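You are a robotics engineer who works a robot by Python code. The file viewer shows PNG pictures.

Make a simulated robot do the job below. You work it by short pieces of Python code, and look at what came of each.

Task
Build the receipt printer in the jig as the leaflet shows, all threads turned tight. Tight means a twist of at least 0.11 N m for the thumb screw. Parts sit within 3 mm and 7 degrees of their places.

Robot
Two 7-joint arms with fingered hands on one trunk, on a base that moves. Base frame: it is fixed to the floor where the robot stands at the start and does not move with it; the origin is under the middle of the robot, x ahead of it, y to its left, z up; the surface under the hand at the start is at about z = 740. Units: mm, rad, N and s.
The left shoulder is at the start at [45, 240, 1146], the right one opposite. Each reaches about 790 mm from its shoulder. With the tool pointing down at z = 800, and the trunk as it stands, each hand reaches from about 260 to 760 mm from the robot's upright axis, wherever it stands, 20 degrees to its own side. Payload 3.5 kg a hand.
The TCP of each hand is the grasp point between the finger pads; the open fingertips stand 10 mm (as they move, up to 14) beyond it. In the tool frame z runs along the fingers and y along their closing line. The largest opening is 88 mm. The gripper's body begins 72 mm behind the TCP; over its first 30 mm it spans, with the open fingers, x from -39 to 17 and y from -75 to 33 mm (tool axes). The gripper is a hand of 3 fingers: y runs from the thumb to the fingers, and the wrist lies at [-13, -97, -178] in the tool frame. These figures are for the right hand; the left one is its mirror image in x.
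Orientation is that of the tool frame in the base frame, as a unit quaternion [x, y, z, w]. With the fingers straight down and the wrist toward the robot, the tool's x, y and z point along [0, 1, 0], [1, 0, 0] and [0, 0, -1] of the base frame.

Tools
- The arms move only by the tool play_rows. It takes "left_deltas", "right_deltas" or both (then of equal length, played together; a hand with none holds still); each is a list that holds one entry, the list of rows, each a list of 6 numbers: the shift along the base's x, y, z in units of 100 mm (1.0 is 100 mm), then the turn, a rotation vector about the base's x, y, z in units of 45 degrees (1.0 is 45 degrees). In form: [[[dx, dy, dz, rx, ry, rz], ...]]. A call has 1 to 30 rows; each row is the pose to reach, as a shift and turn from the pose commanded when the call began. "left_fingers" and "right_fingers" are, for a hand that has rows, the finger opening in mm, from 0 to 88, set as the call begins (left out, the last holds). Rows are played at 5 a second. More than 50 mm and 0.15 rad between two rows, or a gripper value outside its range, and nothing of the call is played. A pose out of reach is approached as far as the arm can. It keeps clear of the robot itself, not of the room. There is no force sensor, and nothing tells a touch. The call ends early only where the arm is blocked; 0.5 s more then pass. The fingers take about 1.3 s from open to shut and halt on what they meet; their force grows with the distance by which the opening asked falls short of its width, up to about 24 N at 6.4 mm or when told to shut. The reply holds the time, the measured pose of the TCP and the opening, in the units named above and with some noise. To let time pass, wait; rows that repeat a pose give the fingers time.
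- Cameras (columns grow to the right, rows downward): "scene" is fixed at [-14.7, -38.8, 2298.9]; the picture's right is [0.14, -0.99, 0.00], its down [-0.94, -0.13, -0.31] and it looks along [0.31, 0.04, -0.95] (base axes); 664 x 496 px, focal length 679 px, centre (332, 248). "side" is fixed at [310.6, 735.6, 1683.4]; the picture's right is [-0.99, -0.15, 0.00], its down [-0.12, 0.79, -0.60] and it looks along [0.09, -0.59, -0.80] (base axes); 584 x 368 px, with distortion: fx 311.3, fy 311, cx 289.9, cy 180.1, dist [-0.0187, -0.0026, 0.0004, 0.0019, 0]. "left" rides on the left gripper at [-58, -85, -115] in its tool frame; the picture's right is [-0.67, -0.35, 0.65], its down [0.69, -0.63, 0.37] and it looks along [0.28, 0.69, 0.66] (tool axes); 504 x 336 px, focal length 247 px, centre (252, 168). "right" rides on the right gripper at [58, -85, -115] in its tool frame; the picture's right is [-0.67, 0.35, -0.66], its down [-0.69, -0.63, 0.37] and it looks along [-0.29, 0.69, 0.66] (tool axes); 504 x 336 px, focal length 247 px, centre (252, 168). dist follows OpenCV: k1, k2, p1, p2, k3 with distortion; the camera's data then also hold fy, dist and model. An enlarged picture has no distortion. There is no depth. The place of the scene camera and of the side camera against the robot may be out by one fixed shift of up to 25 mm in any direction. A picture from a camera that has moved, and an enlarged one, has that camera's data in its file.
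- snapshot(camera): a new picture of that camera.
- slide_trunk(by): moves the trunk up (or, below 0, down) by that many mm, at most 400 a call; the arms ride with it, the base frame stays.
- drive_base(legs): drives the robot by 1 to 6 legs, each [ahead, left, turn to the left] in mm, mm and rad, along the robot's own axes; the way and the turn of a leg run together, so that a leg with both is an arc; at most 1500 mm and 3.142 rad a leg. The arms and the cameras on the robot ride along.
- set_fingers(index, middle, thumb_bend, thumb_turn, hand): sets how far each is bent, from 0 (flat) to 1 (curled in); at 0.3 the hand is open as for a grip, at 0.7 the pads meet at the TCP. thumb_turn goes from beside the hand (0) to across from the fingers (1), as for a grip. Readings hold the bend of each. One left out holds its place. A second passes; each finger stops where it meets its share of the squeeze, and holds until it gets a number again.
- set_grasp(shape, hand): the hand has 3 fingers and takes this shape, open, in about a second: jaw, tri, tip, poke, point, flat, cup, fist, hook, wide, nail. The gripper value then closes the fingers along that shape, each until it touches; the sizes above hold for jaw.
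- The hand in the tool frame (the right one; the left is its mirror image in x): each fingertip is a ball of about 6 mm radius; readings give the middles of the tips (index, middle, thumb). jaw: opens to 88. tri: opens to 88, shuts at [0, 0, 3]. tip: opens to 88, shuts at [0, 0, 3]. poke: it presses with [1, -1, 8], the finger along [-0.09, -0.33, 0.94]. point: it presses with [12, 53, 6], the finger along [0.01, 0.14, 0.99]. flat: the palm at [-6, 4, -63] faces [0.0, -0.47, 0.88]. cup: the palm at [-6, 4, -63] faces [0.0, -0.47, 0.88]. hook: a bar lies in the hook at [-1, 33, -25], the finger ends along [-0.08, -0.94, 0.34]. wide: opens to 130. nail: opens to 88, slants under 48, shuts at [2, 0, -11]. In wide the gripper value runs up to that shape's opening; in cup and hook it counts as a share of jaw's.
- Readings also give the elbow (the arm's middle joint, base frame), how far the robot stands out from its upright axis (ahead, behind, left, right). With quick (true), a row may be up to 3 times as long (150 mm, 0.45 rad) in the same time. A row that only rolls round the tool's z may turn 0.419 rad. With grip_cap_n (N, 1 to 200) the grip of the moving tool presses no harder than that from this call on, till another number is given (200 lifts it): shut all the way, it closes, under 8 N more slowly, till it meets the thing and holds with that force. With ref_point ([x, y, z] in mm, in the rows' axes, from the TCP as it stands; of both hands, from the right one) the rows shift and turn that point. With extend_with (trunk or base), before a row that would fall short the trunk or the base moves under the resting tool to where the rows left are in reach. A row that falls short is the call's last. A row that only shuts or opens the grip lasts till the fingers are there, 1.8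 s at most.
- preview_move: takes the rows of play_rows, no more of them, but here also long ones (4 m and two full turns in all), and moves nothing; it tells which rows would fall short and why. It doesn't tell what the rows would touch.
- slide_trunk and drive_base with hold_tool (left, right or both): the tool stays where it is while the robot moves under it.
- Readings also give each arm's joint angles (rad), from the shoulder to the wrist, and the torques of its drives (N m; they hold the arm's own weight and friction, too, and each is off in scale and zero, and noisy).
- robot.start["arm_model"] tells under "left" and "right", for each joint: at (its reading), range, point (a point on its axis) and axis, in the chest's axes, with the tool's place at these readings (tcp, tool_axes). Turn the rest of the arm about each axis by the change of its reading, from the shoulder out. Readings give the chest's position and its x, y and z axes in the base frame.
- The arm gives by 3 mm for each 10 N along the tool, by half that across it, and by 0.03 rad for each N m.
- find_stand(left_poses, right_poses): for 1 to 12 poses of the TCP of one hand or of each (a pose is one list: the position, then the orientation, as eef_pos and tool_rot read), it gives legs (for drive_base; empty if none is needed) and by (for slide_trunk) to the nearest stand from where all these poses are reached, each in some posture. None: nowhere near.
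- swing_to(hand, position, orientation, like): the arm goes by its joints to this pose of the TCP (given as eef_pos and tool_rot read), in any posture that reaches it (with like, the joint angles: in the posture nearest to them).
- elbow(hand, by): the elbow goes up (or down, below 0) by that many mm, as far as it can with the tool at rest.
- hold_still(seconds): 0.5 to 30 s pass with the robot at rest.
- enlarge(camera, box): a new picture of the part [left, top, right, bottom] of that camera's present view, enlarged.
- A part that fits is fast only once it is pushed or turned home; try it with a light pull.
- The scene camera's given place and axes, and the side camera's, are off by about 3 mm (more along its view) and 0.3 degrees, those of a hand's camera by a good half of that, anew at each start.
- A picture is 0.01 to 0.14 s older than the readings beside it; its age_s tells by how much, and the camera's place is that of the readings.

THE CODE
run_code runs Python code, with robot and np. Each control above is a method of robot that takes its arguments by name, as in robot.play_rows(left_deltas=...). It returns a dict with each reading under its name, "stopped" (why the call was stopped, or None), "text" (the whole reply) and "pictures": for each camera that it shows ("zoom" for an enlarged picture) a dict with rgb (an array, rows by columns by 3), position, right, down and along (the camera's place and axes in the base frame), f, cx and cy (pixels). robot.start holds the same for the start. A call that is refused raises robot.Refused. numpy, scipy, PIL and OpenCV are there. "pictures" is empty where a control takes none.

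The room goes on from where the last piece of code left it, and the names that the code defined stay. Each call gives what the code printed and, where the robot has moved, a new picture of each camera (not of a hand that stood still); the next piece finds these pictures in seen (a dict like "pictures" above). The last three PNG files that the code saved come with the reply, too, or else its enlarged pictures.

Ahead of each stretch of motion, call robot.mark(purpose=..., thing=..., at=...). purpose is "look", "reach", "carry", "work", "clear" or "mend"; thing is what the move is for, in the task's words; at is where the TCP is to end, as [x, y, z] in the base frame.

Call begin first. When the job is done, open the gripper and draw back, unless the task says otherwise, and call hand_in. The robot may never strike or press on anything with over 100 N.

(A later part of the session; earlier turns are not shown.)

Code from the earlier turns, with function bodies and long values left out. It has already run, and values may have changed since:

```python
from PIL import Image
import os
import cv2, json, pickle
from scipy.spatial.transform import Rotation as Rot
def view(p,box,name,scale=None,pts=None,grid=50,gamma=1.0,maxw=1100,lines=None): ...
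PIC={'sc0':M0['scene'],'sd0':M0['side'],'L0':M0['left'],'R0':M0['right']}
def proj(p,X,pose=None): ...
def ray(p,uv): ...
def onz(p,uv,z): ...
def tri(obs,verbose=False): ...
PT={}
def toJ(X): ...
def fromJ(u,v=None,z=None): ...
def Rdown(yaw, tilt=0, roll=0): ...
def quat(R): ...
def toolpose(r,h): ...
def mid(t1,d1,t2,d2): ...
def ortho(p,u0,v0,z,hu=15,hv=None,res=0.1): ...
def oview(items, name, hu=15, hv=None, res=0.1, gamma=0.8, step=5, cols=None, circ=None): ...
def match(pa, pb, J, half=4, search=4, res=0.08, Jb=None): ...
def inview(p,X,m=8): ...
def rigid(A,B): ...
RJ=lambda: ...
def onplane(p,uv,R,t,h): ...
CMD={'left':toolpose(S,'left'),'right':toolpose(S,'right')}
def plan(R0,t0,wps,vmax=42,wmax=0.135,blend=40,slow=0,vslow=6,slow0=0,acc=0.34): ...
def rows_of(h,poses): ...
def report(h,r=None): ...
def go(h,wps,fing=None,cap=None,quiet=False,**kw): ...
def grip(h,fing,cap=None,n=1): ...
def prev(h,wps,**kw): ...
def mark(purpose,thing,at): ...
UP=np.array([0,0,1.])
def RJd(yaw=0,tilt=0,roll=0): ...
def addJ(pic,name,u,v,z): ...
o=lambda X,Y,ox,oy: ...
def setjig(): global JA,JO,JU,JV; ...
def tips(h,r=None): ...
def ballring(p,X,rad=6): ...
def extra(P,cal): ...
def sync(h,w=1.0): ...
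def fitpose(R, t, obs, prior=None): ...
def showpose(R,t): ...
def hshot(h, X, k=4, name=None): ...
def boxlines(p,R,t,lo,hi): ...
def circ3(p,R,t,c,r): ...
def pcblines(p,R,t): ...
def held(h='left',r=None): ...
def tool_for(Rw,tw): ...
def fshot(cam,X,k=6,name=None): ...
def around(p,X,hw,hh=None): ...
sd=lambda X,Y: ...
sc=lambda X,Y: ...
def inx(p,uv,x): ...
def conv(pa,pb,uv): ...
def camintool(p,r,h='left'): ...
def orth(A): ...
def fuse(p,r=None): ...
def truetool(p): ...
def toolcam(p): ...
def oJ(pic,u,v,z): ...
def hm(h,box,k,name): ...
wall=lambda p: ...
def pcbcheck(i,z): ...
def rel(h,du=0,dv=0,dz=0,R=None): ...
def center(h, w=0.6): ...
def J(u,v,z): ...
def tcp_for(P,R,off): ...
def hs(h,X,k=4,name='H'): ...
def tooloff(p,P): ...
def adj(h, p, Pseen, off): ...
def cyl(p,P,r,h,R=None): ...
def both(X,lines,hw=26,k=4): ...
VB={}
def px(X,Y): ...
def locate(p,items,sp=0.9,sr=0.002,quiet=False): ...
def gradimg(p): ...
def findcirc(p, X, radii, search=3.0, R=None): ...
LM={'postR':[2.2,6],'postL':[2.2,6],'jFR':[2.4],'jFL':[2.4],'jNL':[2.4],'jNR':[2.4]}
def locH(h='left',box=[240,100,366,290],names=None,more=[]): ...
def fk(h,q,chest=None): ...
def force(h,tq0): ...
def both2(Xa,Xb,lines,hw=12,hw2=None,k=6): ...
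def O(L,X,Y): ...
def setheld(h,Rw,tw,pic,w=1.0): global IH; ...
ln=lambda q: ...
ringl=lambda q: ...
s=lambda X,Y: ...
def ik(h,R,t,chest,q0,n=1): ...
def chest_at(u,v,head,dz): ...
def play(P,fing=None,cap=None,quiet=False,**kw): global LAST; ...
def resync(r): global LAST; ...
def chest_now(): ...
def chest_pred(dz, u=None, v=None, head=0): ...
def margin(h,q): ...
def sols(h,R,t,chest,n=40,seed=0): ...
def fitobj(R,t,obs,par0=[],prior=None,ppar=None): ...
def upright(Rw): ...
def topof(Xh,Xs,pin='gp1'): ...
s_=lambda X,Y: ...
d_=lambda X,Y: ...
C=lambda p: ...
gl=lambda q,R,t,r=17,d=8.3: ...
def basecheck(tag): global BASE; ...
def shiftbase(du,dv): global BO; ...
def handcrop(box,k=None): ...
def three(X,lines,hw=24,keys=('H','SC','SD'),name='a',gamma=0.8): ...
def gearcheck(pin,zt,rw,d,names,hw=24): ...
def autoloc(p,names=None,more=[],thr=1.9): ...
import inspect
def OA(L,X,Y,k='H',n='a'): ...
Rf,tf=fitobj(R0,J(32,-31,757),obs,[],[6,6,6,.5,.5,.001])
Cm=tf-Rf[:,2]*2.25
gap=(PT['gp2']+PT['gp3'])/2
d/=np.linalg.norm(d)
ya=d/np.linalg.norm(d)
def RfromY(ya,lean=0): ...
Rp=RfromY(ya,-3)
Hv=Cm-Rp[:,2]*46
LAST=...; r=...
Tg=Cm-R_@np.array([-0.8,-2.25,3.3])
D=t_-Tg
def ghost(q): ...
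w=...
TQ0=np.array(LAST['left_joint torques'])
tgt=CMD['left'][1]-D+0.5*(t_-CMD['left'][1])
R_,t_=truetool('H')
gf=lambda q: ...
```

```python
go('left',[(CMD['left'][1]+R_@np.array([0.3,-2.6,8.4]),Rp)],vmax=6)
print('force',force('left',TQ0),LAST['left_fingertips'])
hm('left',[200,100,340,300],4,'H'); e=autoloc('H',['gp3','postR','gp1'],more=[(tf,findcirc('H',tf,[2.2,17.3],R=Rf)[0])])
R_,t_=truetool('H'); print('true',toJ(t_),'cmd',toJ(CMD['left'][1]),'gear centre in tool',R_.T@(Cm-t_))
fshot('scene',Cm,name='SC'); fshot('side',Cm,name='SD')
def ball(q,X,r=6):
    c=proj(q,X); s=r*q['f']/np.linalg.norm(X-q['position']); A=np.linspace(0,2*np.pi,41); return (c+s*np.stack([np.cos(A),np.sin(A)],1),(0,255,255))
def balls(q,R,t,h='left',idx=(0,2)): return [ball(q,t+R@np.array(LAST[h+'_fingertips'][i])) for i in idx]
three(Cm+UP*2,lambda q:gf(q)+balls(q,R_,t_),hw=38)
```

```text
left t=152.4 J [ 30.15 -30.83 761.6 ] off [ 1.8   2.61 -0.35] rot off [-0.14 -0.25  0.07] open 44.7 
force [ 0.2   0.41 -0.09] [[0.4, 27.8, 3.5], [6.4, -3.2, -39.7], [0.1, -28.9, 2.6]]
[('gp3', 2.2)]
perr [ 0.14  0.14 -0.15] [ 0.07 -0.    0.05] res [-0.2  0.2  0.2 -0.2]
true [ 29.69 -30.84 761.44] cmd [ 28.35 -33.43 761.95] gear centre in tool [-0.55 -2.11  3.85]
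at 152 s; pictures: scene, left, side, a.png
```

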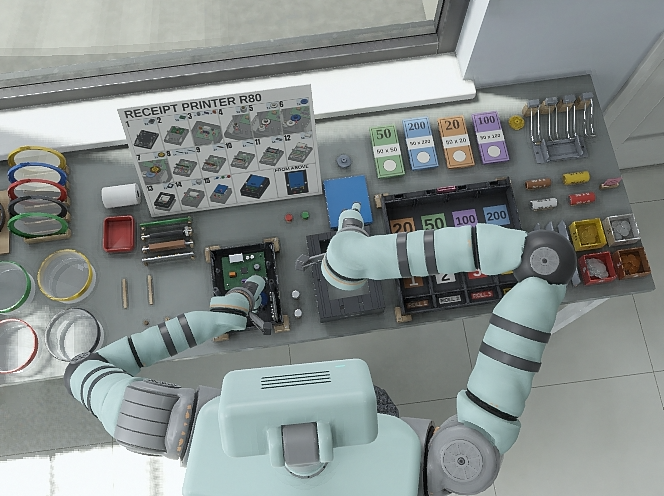

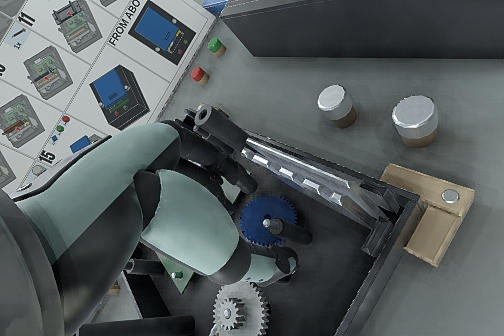

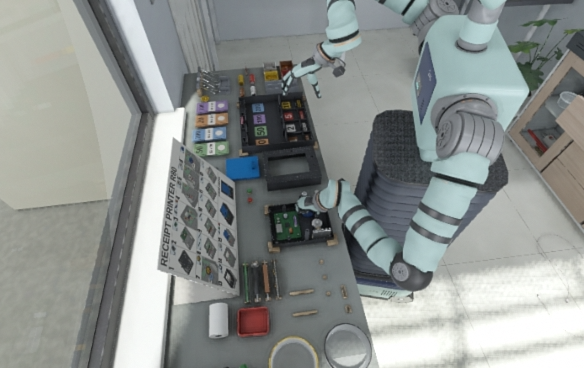

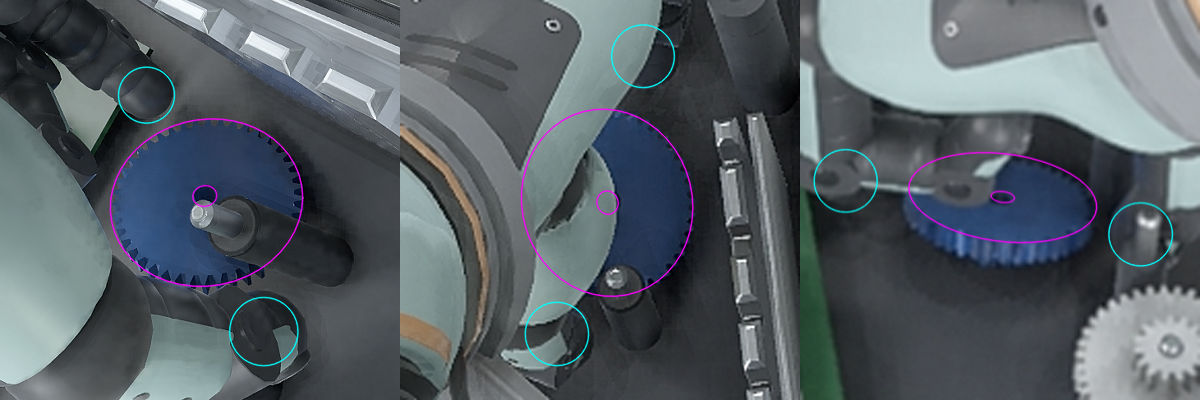

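```python
grip('left',0,5)
print('force',force('left',TQ0),LAST['left_fingertips'])
hm('left',[200,100,340,300],4,'H'); e=autoloc('H',['gp3','postR','gp1'])
R_,t_=truetool('H'); print('true',toJ(t_),'gear centre in tool',R_.T@(Cm-t_))
fshot('scene',Cm,name='SC'); fshot('side',Cm,name='SD')
three(Cm+UP*2,lambda q:gf(q)+balls(q,R_,t_),hw=32)
```

```text
left t=153.9 J [ 30.15 -30.83 761.6 ] off [ 1.8   2.61 -0.35] rot off [-0.14 -0.25  0.07] open 27.4 
force [ 0.15  0.47 -0.23] [[-0.6, 19.9, 3.3], [7.0, -3.4, -44.8], [-0.1, -20.2, 2.8]]
[('gp3', 2.1)]
perr [-0.05 -0.42 -0.29] [-0.    0.02  0.  ] res [0. 0.]
true [ 29.68 -31.42 761.21] gear centre in tool [-0.35 -1.58  3.58]
at 154 s; pictures: scene, left, side, a.png
```

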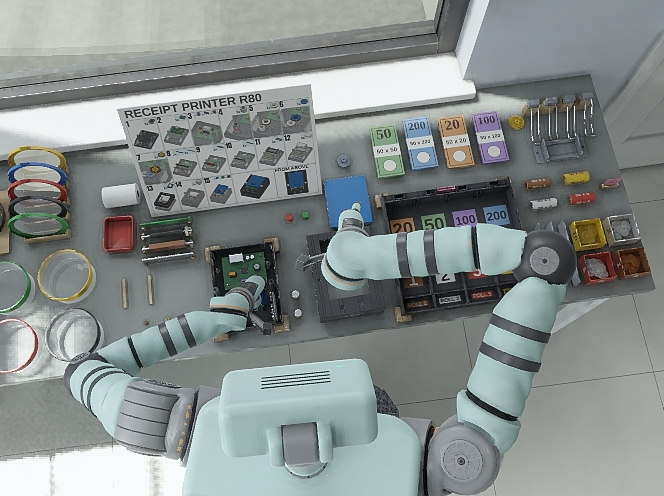

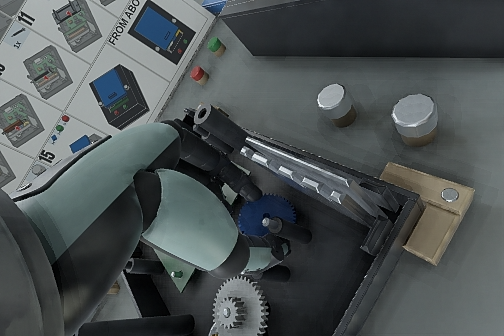

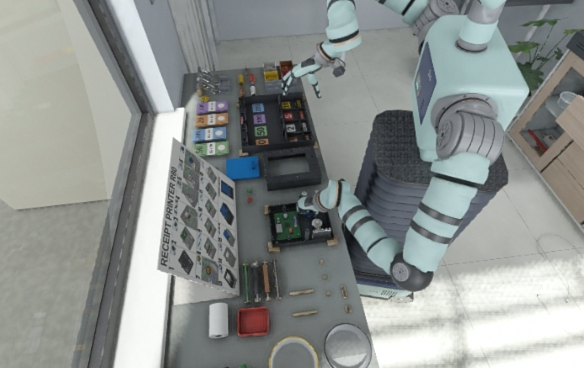

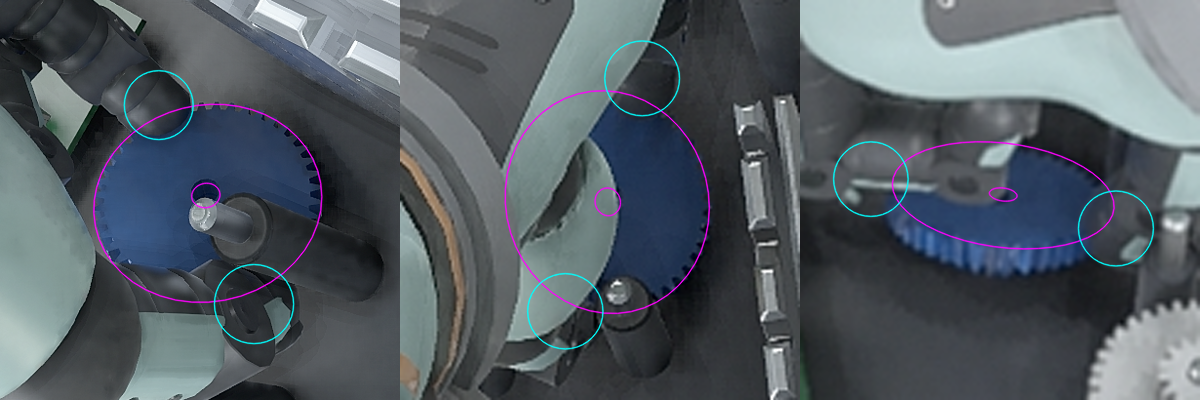

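```python
Rc,tc=CMD['left']
go('left',[(tc-Rc[:,2]*22+Rc[:,1]*0.5,Rc)],vmax=9,acc=1)
print('force',force('left',TQ0),LAST['left_fingertips'])
R_,t_=toolpose(LAST,'left'); Cg=t_+R_@np.array([-0.3,0,3.3]); tf2=Cg+Rf[:,2]*2.25
hs('left',Cg,4); fshot('scene',Cg,name='SC'); fshot('side',Cg,name='SD')
three(Cg,lambda q:[circ3(q,Rf,tf2,(0,0,0),17.7),circ3(q,Rf,tf2,(0,0,0),2.2)]+balls(q,R_,t_),hw=30)
```

```text
left t=155.1 J [ 29.75 -30.4  782.3 ] off [ 1.74  0.88 -1.55] rot off [-0.14 -0.25  0.07] open 26.9 
force [-0.3  -0.05  0.33] [[-0.6, 19.9, 3.3], [6.5, -2.5, -46.9], [-0.1, -20.2, 2.8]]
at 155 s; pictures: scene, left, side, a.png
```

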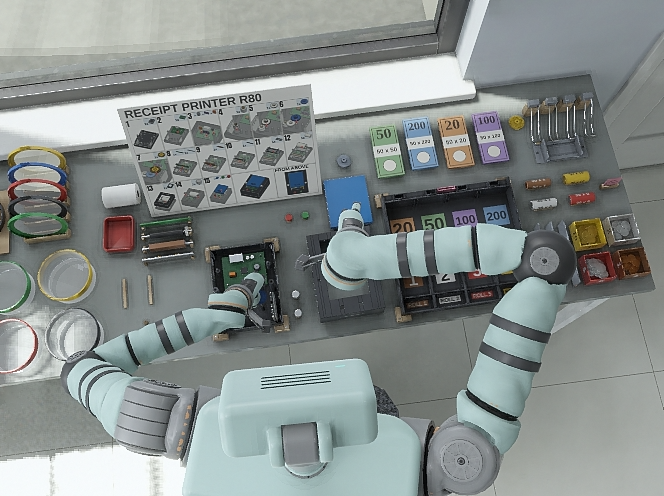

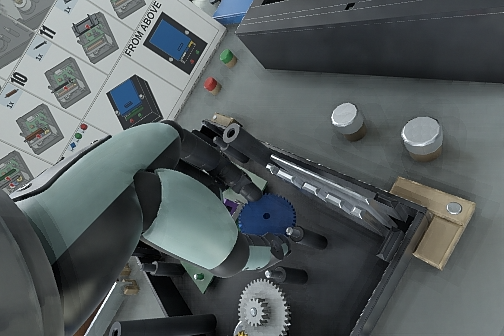

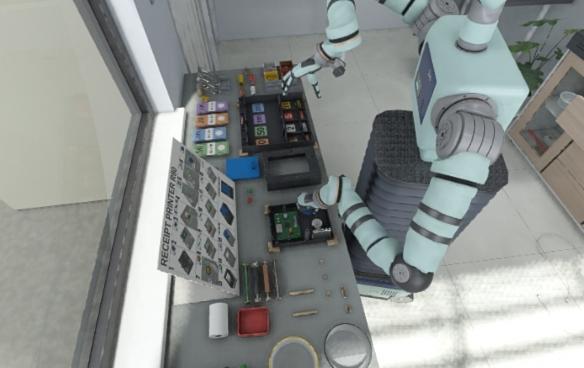

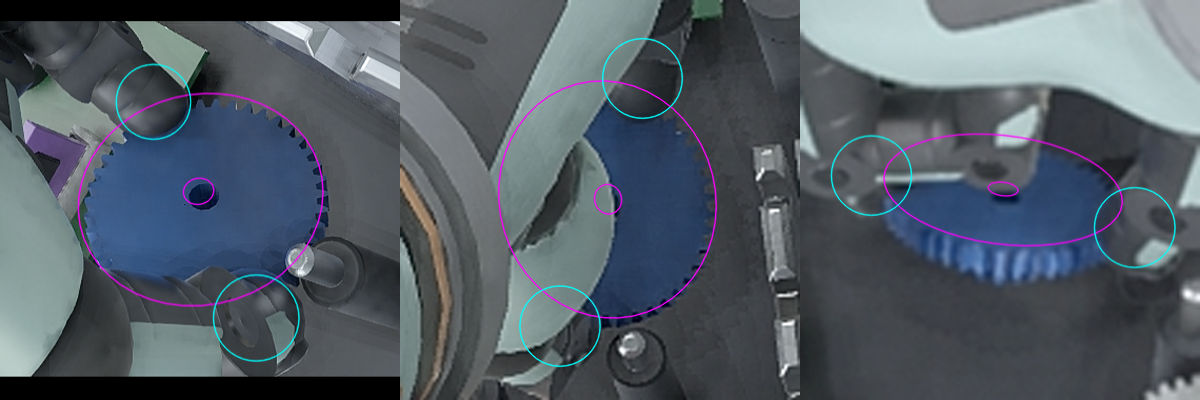

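```python
hs('left',Cg,4.5)
for k,n,w in(('H','a',29),('SD','c',30)):
    q=PIC[k]; bx=around(q,Cg,w*q['f']/np.linalg.norm(Cg-q['position'])); sc_=view(q,bx,n,scale=900/(bx[2]-bx[0]),grid=0,gamma=0.55,lines=balls(q,R_,t_)); VB[n]=(bx[0],bx[1],sc_)
```

```text
at 155 s; pictures: a.png, c.png
```

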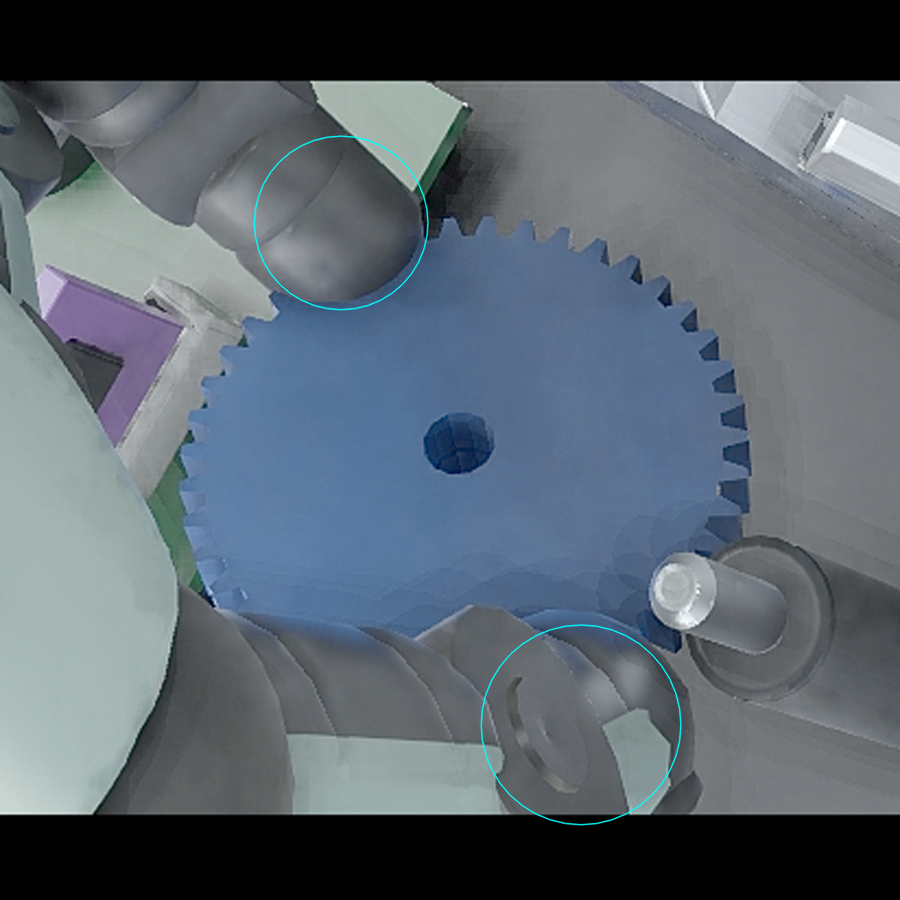

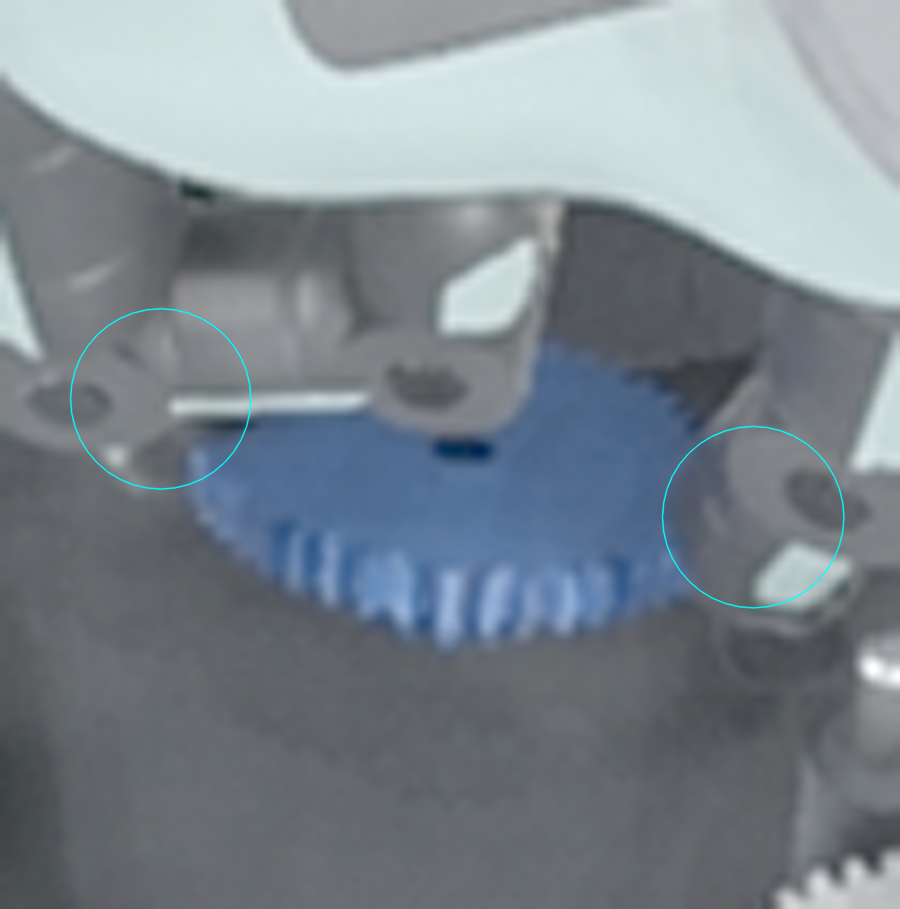

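```python
wt=[(448,218),(486,217),(525,221),(564,228),(599,239),(633,256),(664,279),(691,306),(713,334),(729,366),(740,402),(744,438),(744,476),(735,513),(273,293),(246,319),(221,349),(203,380),(191,413),(183,449),(181,485),(185,523),(194,557)]
obs=[OA(('c',17.7,0),*x) for x in wt]+[OA((0,0,0),459,443)]*2+[OA((0,0,0),464,443,'SD','c')]*2
R2,t2=fitobj(Rf,tf2,obs,[],[6,6,6,.3,.3,.001])
Rt_,tt_=truetool('H'); c=Rt_.T@(t2-R2[:,2]*2.25-tt_); nn=Rt_.T@R2[:,2]; print('mid centre in tool',c,'normal',nn)
for i in (0,2):
    b=np.array(LAST['left_fingertips'][i])-c; print('ball: along normal',b@nn,'radial',np.linalg.norm(b-nn*(b@nn)))
```

```text
res/sigma [ 0.7  0.3 -0.4 -0.1  0.3  0.2 -0.6 -1.  -0.7 -1.  -1.1 -1.3 -0.2 -0.4 -0.  -0.1  0.3  0.2 -0.6 -0.9 -1.1 -1.  -0.4 -0.7  0.3 -0.7  0.3 -1.   0.9 -1.   0.9] par []
J [ 30.78 -31.33 779.54] rot [ 9.07 29.47  1.81]
mid centre in tool [-0.16 -0.39  4.53] normal [-0.56  0.01 -0.83]
ball: along normal 1.4181313488266454 radial 20.28715516930899
ball: along normal 1.2470990488372404 radial 19.841110826094102
at 155 s; pictures: none, as the robot has not moved
```

```python
X=J(-140,-47,750)
fshot('scene',X,name='SCp'); fshot('side',X,name='SDp')
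ims=[]
for k,n in(('SCp','b'),('SDp','c')):
    q=PIC[k]; bx=around(q,X,16*q['f']/np.linalg.norm(X-q['position'])); sc_=view(q,bx,n,scale=500/(bx[2]-bx[0]),grid=0,gamma=0.8); VB[n]=(bx[0],bx[1],sc_); ims.append(cv2.resize(np.array(Image.open(n+'.png')),(500,500))); os.remove(n+'.png')
Image.fromarray(np.hstack(ims)).save('bc.png')
```

```text
at 155 s; pictures: bc.png
```

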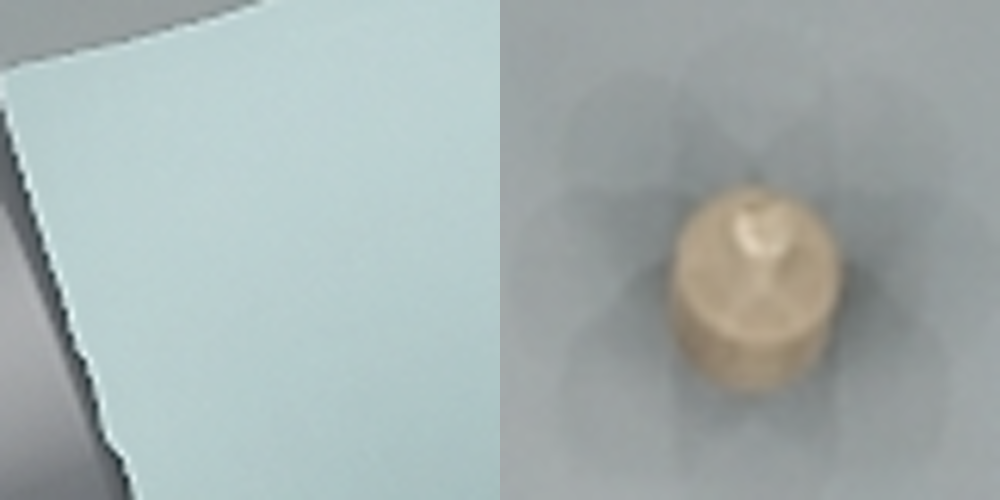

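```python
def pk(n,X,Y): l,t,s=VB[n]; return np.array([l+X/s,t+Y/s])
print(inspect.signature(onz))
for z,xy in((740.3,(250,316)),(748.3,(258,265)),(754.3,(263,226))): print(z,toJ(onz(PIC['SDp'],pk('c',*xy),z)))
```

```text
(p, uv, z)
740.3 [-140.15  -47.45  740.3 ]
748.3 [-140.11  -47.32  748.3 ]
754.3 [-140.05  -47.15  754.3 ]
at 155 s; pictures: none, as the robot has not moved
```

```python
PT['peg1']=J(-140.1,-47.3,754.3); LM['peg1']=[1.8]
yh=ya.copy(); yh[2]=0; yh/=np.linalg.norm(yh); es=np.cross(yh,UP); print(RJ().T@es)
cin=np.array([-0.2,-0.3,4.2])
def pegpose(e,z,lean):
    R=RfromY(yh,lean); P=PT['peg1']+es*e; P[2]=z; return (P-R@cin,R)
t1,R1=pegpose(-19,764.2,20); print(toJ(t1),RJ().T@R1[:,2])
Rc,tc=CMD['left']; a=tc.copy(); a[2]=836; b=t1.copy(); b[2]=836
a2=J(-20,-52,836)
w=[(a,Rc),(a2,Rc),(b,RfromY(yh,10)),(t1,R1)]
r=prev('left',w,blend=25,vmax=32,slow=8)
if 'every row' in r['text']:
    go('left',w,blend=25,vmax=32,slow=8); print(LAST['left_fingertips']); TQ0=np.array(LAST['left_joint torques'])
    R_,t_=toolpose(LAST,'left'); Cg=t_+R_@cin
    IHn=Rt_.T@R2
    hs('left',Cg+es*6-UP*4,3.5); fshot('scene',Cg,name='SC'); fshot('side',Cg,name='SD')
    def gdraw(q,R,C): return [circ3(q,R,C,(0,0,2.25),17.7),circ3(q,R,C,(0,0,-2.25),17.7),circ3(q,R,C,(0,0,-9.6),6.6)]
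    pegl=lambda q:[(circ3(q,RJ(),PT['peg1'],(0,0,0),1.8),(0,255,0)),(circ3(q,RJ(),PT['peg1'],(0,0,-6),5.3),(0,255,0))]
    three(Cg+es*5,lambda q:gdraw(q,R_@IHn,Cg)+balls(q,R_,t_)+pegl(q),hw=32)
```

```text
[ 0.92 -0.39  0.  ]
[-156.31  -40.06  768.22] [-0.31  0.13 -0.94]
13 rows: every row is in reach
left fingertips at the last pose, as now bent (base frame): [[308.0, 354.0, 764.0], [285.0, 347.0, 813.0], [270.0, 359.0, 764.0]]
left t=158.2 J [-153.72  -38.19  767.1 ] off [ 2.59  1.88 -1.12] rot off [ 0.01 -0.28 -0.37] open 25.6 
[[-0.6, 19.9, 3.3], [6.5, -2.5, -46.9], [-0.1, -20.2, 2.8]]
at 158 s; pictures: scene, left, side, a.png
```

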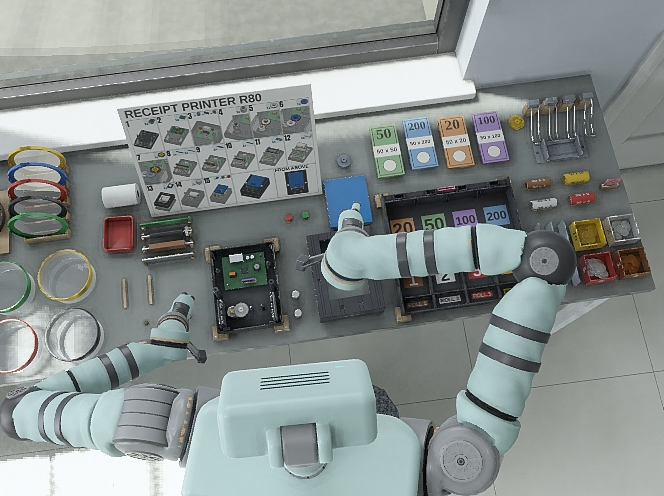

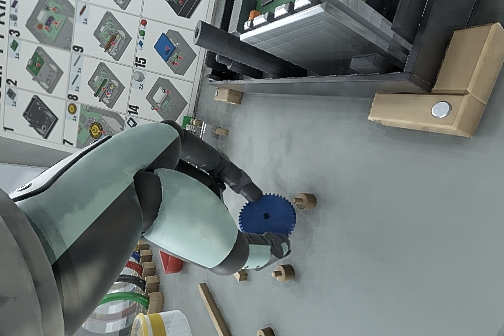

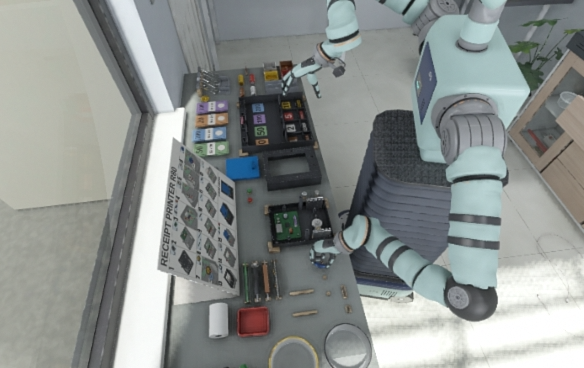

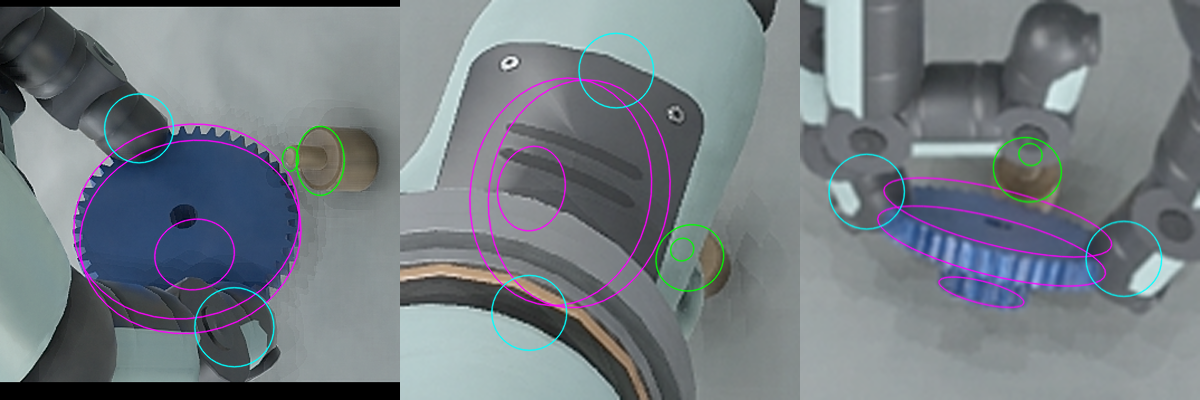

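```python
corr=-(JU*1.3+JV*1.6-UP*0.8)
path=[(-13.6,763.8,20),(-9.7,765.7,19),(-4.05,766.4,16),(2.3,765.9,10),(7.0,762.8,4)]
w=[(pegpose(*p)[0]+corr,pegpose(*p)[1]) for p in path]
go('left',w,blend=2,vmax=3.2,acc=1)
print(LAST['left_fingertips'],force('left',TQ0))
R_,t_=toolpose(LAST,'left'); Cg=t_+R_@cin
hs('left',Cg-UP*3,3.5); fshot('scene',Cg,name='SC'); fshot('side',Cg,name='SD')
three(Cg,lambda q:balls(q,R_,t_)+pegl(q),hw=32)
```

```text
left t=160.4 J [-131.82  -49.41  766.  ] off [ 2.94  1.99 -1.8 ] rot off [-0.2  -0.12 -0.08] open 0.5 
[[-1.4, 5.4, 4.4], [7.1, -2.8, -39.7], [0.2, -7.3, 2.9]] [-0.25 -0.59  0.78]
at 160 s; pictures: scene, left, side, a.png
```

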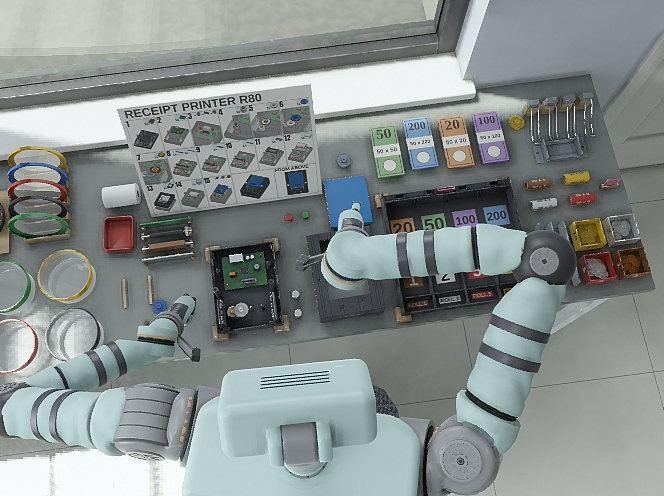

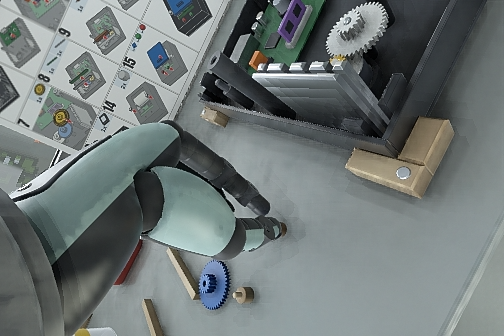

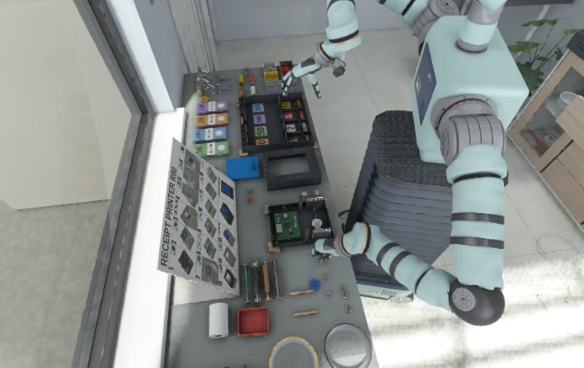

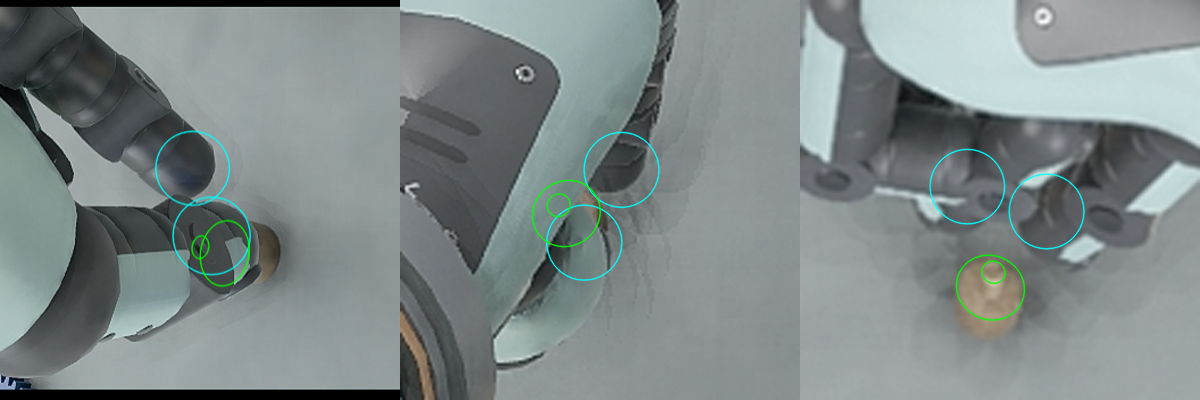

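```python
X=J(-203,-18,746)
fshot('scene',X,name='SC'); fshot('side',X,name='SD'); hs('left',X,4)
oview([('SC',-203,-18,744.5),('SD',-203,-18,744.5)],'o',hu=55,res=0.2,step=10)
q=PIC['H']; view(q,[0,0,q['rgb'].shape[1],q['rgb'].shape[0]],'a',scale=900/q['rgb'].shape[1],grid=0,gamma=0.8); VB['a']=(0,0,900/q['rgb'].shape[1])
```

```text
at 160 s; pictures: o.png, a.png
```

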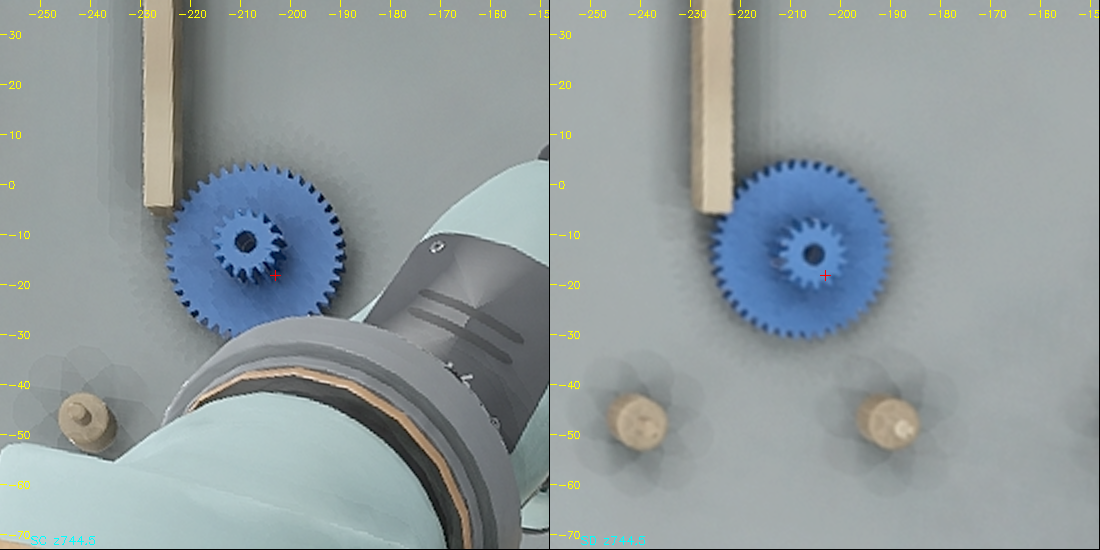

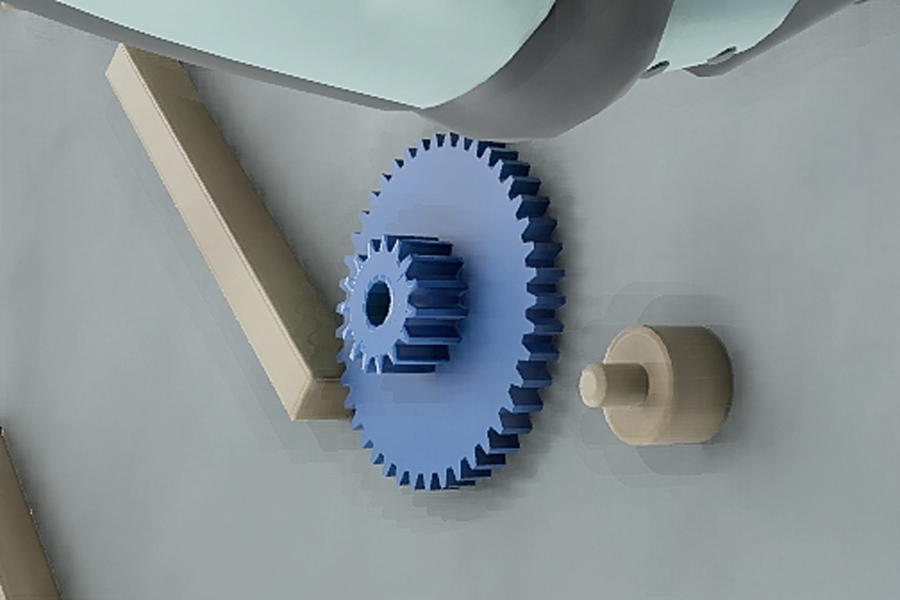

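```python
uv1,s1=findcirc('SC',J(-207.5,-13.3,752.3),[2.2]); uv2,s2=findcirc('SD',J(-207.5,-13.3,752.3),[2.2]); print(s1,s2)
P=tri([('SC',uv1),('SD',uv2)],True); print(toJ(P))
Pa=onz(PIC['SC'],uv1,752.3); Pb=onz(PIC['SD'],uv2,752.3); print(toJ(Pa),toJ(Pb))
PT['bg']=(Pa+Pb)/2; P=PT['bg']; LM['peg2']=[1.8]
Rg=RJd(-20)
G=P.copy(); G[2]=735.8; G=G-Rg@np.array([-1.3,-1,0])-JU*1.0-JV*0.8
mark('mend','blue gear',G)
w=[rel('left',dz=8,du=-10),(G+UP*28,Rg)]
r=prev('left',w,blend=8)
if 'every row' in r['text']:
    go('left',w,blend=8)
    LAST=robot.set_grasp(shape='nail',hand='left')
    grip('left',44,20)
    go('left',[(G+UP*7,Rg)],cap=5)
    TQ0=np.array(LAST['left_joint torques']); print(LAST['left_fingertips'])
    hs('left',P-UP*4,3.5); locH('left',box=[230,170,356,300],names=['bg','peg2','peg1'])
    R_,t_=truetool('H'); print('true tcp',toJ(t_),'cmd',toJ(CMD['left'][1]),'gear in tool',tooloff('H',P))
    both(P-UP*4,lambda q:gl(q,RJ(),P,17.7,7.5)+balls(q,R_,t_),hw=40)
```

```text
2.999015149925855 2.402235937189503
[299.28 413.42 751.1 ] res [-0.   0.1 -0.1 -0. ]
[-207.42  -13.12  751.1 ]
[-207.14  -13.42  752.3 ] [-207.83  -13.    752.3 ]
5 rows: every row is in reach
left fingertips at the last pose, as now bent (base frame): [[306.0, 413.0, 759.0], [298.0, 422.0, 802.0], [293.0, 415.0, 759.0]]
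left t=161.7 J [-207.89  -10.56  761.8 ] off [ 1.47  2.07 -2.  ] rot off [-0.1  -0.31 -0.17] open 0.0 
left t=164.0 J [-208.86   -9.95  762.5 ] off [ 0.51  2.67 -1.3 ] rot off [-0.05 -0.15 -0.17] open 41.7 
left t=164.9 J [-207.46  -12.98  740.4 ] off [ 1.9  -0.35 -2.4 ] rot off [-0.05 -0.15 -0.17] open 43.6 
[[-0.3, 28.5, -11.1], [6.8, -3.5, -38.9], [-0.1, -28.1, -10.6]]
[('bg', 4.1), ('peg2', 3.1)]
perr [-0.96  0.14  2.6 ] [ 0.07 -0.06  0.06] res [-0.2  0.1  0.1 -0.1]
true tcp [-208.5   -12.43  742.91] cmd [-209.36  -12.62  742.8 ] gear in tool [-1.23 -0.37 -9.39]
at 165 s; pictures: scene, left, side, ab.png
```

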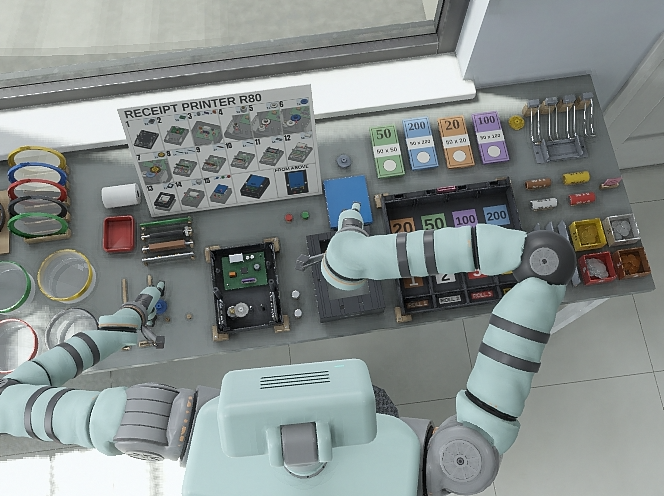

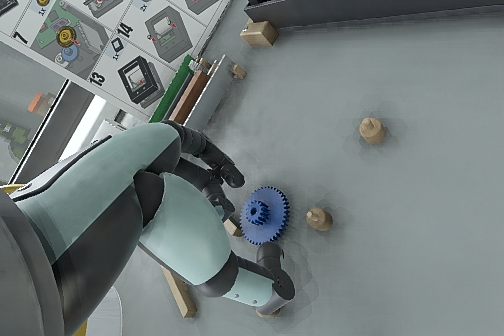

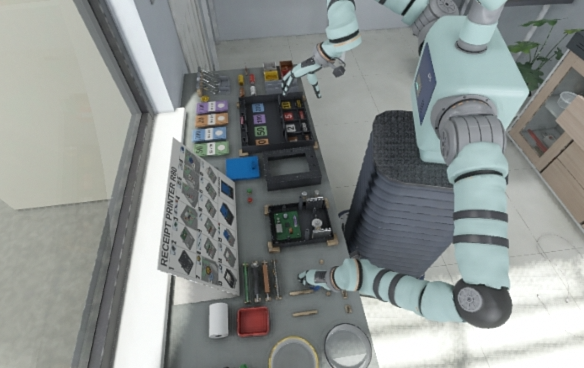

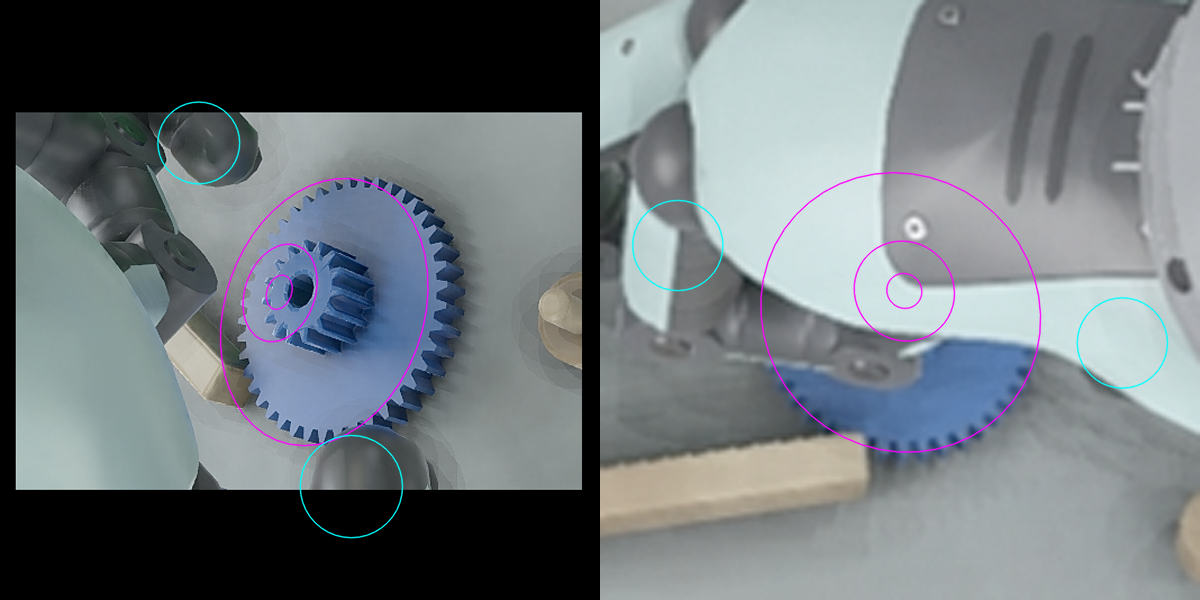

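```python
go('left',[rel('left',du=-0.3,dz=-7.2)])
print('force',force('left',TQ0))
grip('left',0,5); print(LAST['left_fingertips'],force('left',TQ0))
if LAST['left_opening']>28:
    grip('left',0,7,n=3); print(LAST['left_fingertips'],force('left',TQ0))
hs('left',P-UP*4,4); locH('left',box=[230,170,356,300],names=['bg','peg2'])
R_,t_=truetool('H'); print('true tcp',toJ(t_),'cmd',toJ(CMD['left'][1]),'gear in tool',tooloff('H',P))
q=PIC['H']; bx=around(q,P-UP*5,26*q['f']/np.linalg.norm(P-q['position'])); sc_=view(q,bx,'a',scale=900/(bx[2]-bx[0]),grid=0,gamma=0.6,lines=gl(q,RJ(),P,17.7,7.5)+balls(q,R_,t_)); VB['a']=(bx[0],bx[1],sc_)
```

```text
left t=165.6 J [-207.55  -11.18  736.  ] off [2.11 1.45 0.4 ] rot off [-0.    0.   -0.17] open 43.5 
force [-2.42 -2.08  9.75]
left t=166.3 J [-206.37  -11.42  735.9 ] off [3.29 1.2  0.3 ] rot off [ 0.   -0.26 -0.33] open 36.0 
[[-1.2, 21.1, -11.4], [6.8, -3.5, -38.9], [-1.0, -23.5, -11.2]] [-0.29  0.11  7.8 ]
left t=167.6 J [-208.29  -10.85  735.3 ] off [ 1.37  1.77 -0.3 ] rot off [-0.05 -0.15 -0.25] open 25.8 
[[-1.5, 14.2, -12.0], [6.3, -3.0, -44.6], [0.0, -24.1, -10.6]] [-1.38 -2.85  8.15]
[('bg', 3.5), ('peg2', 2.3)]
perr [ 0.7  -2.24  3.81] [ 0.08 -0.11 -0.16] res [-0.8 -1.4  0.7  0.8]
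true tcp [-207.83  -12.77  739.17] cmd [-209.66  -12.62  735.6 ] gear in tool [ -0.49  -0.26 -13.13]
at 168 s; pictures: scene, left, side, a.png
```

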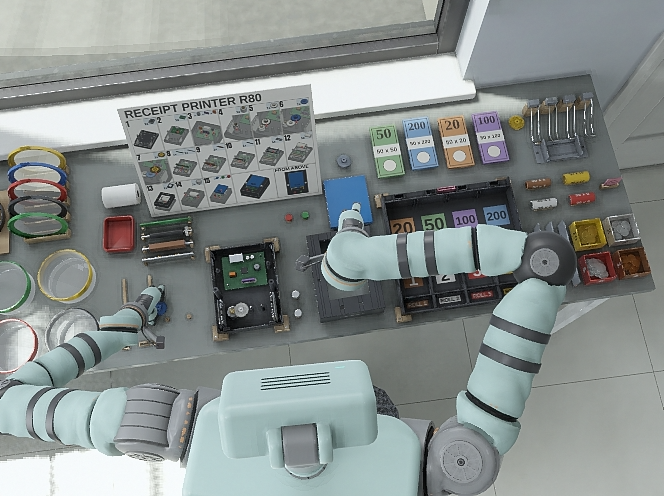

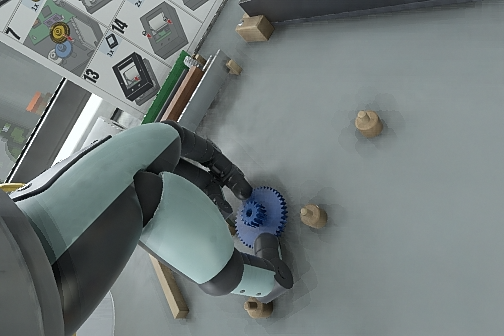

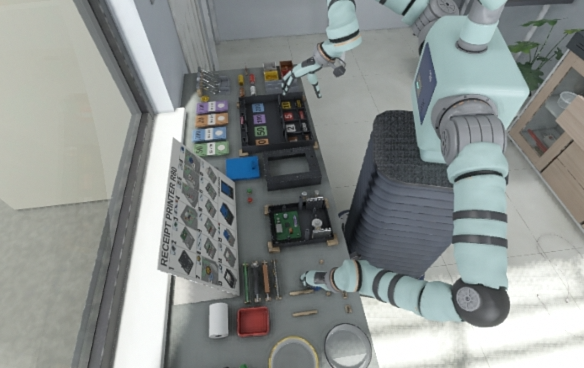

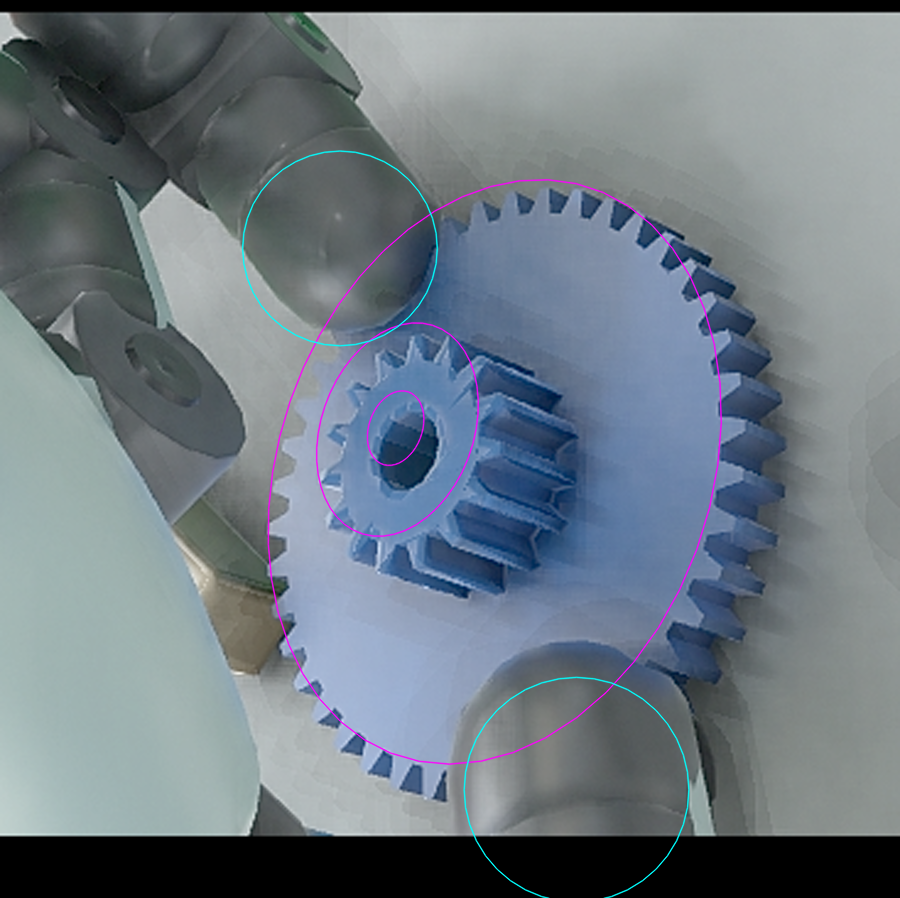

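```python
Rc,tc=CMD['left']
dxy=PT['peg2']-J(-207.9,-14.2,0); dxy[2]=0
a=tc+UP*22; b=tc+dxy+UP*20.5
go('left',[(a,Rc),(b,Rc)],vmax=16,blend=8,slow0=8,acc=0.6)
print(LAST['left_fingertips'])
R_,t_=toolpose(LAST,'left'); Pg=t_+R_@np.array([-1,-1,-13])
hs('left',Pg-UP*6,4); fshot('side',Pg,name='SD'); fshot('scene',Pg,name='SC')
locH('left',box=[240,90,400,300],names=['peg1','peg2'])
q=PIC['H']; bx=around(q,Pg-UP*6,26*q['f']/np.linalg.norm(Pg-q['position'])); sc_=view(q,bx,'a',scale=900/(bx[2]-bx[0]),grid=0,gamma=0.6); VB['a']=(bx[0],bx[1],sc_)
def pair(X,w=24,size=600,keys=('SC','SD'),lines=None,gamma=0.7):
    ims=[]
    for k,n in zip(keys,'bc'):
        q=PIC[k]; bx=around(q,X,w*q['f']/np.linalg.norm(X-q['position'])); sc_=view(q,bx,n,scale=size/(bx[2]-bx[0]),grid=0,gamma=gamma,lines=lines(q) if lines else None); VB[n]=(bx[0],bx[1],sc_); ims.append(cv2.resize(np.array(Image.open(n+'.png')),(size,size))); os.remove(n+'.png')
    Image.fromarray(np.hstack(ims)).save('bc.png')
pair(Pg-UP*5)
```

```text
left t=169.2 J [-189.28  -44.38  756.5 ] off [2.7  1.44 0.4 ] rot off [ 0.05 -0.1  -0.25] open 23.9 
[[-2.1, 14.7, -9.3], [7.3, -1.5, -48.6], [-0.2, -23.0, -10.8]]
[('peg1', 2.2), ('peg2', 1.5)]
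perr [-1.11 -0.04 -0.28] [0.03 0.02 0.03] res [-0.  0.]
at 169 s; pictures: scene, left, side, a.png, bc.png
```

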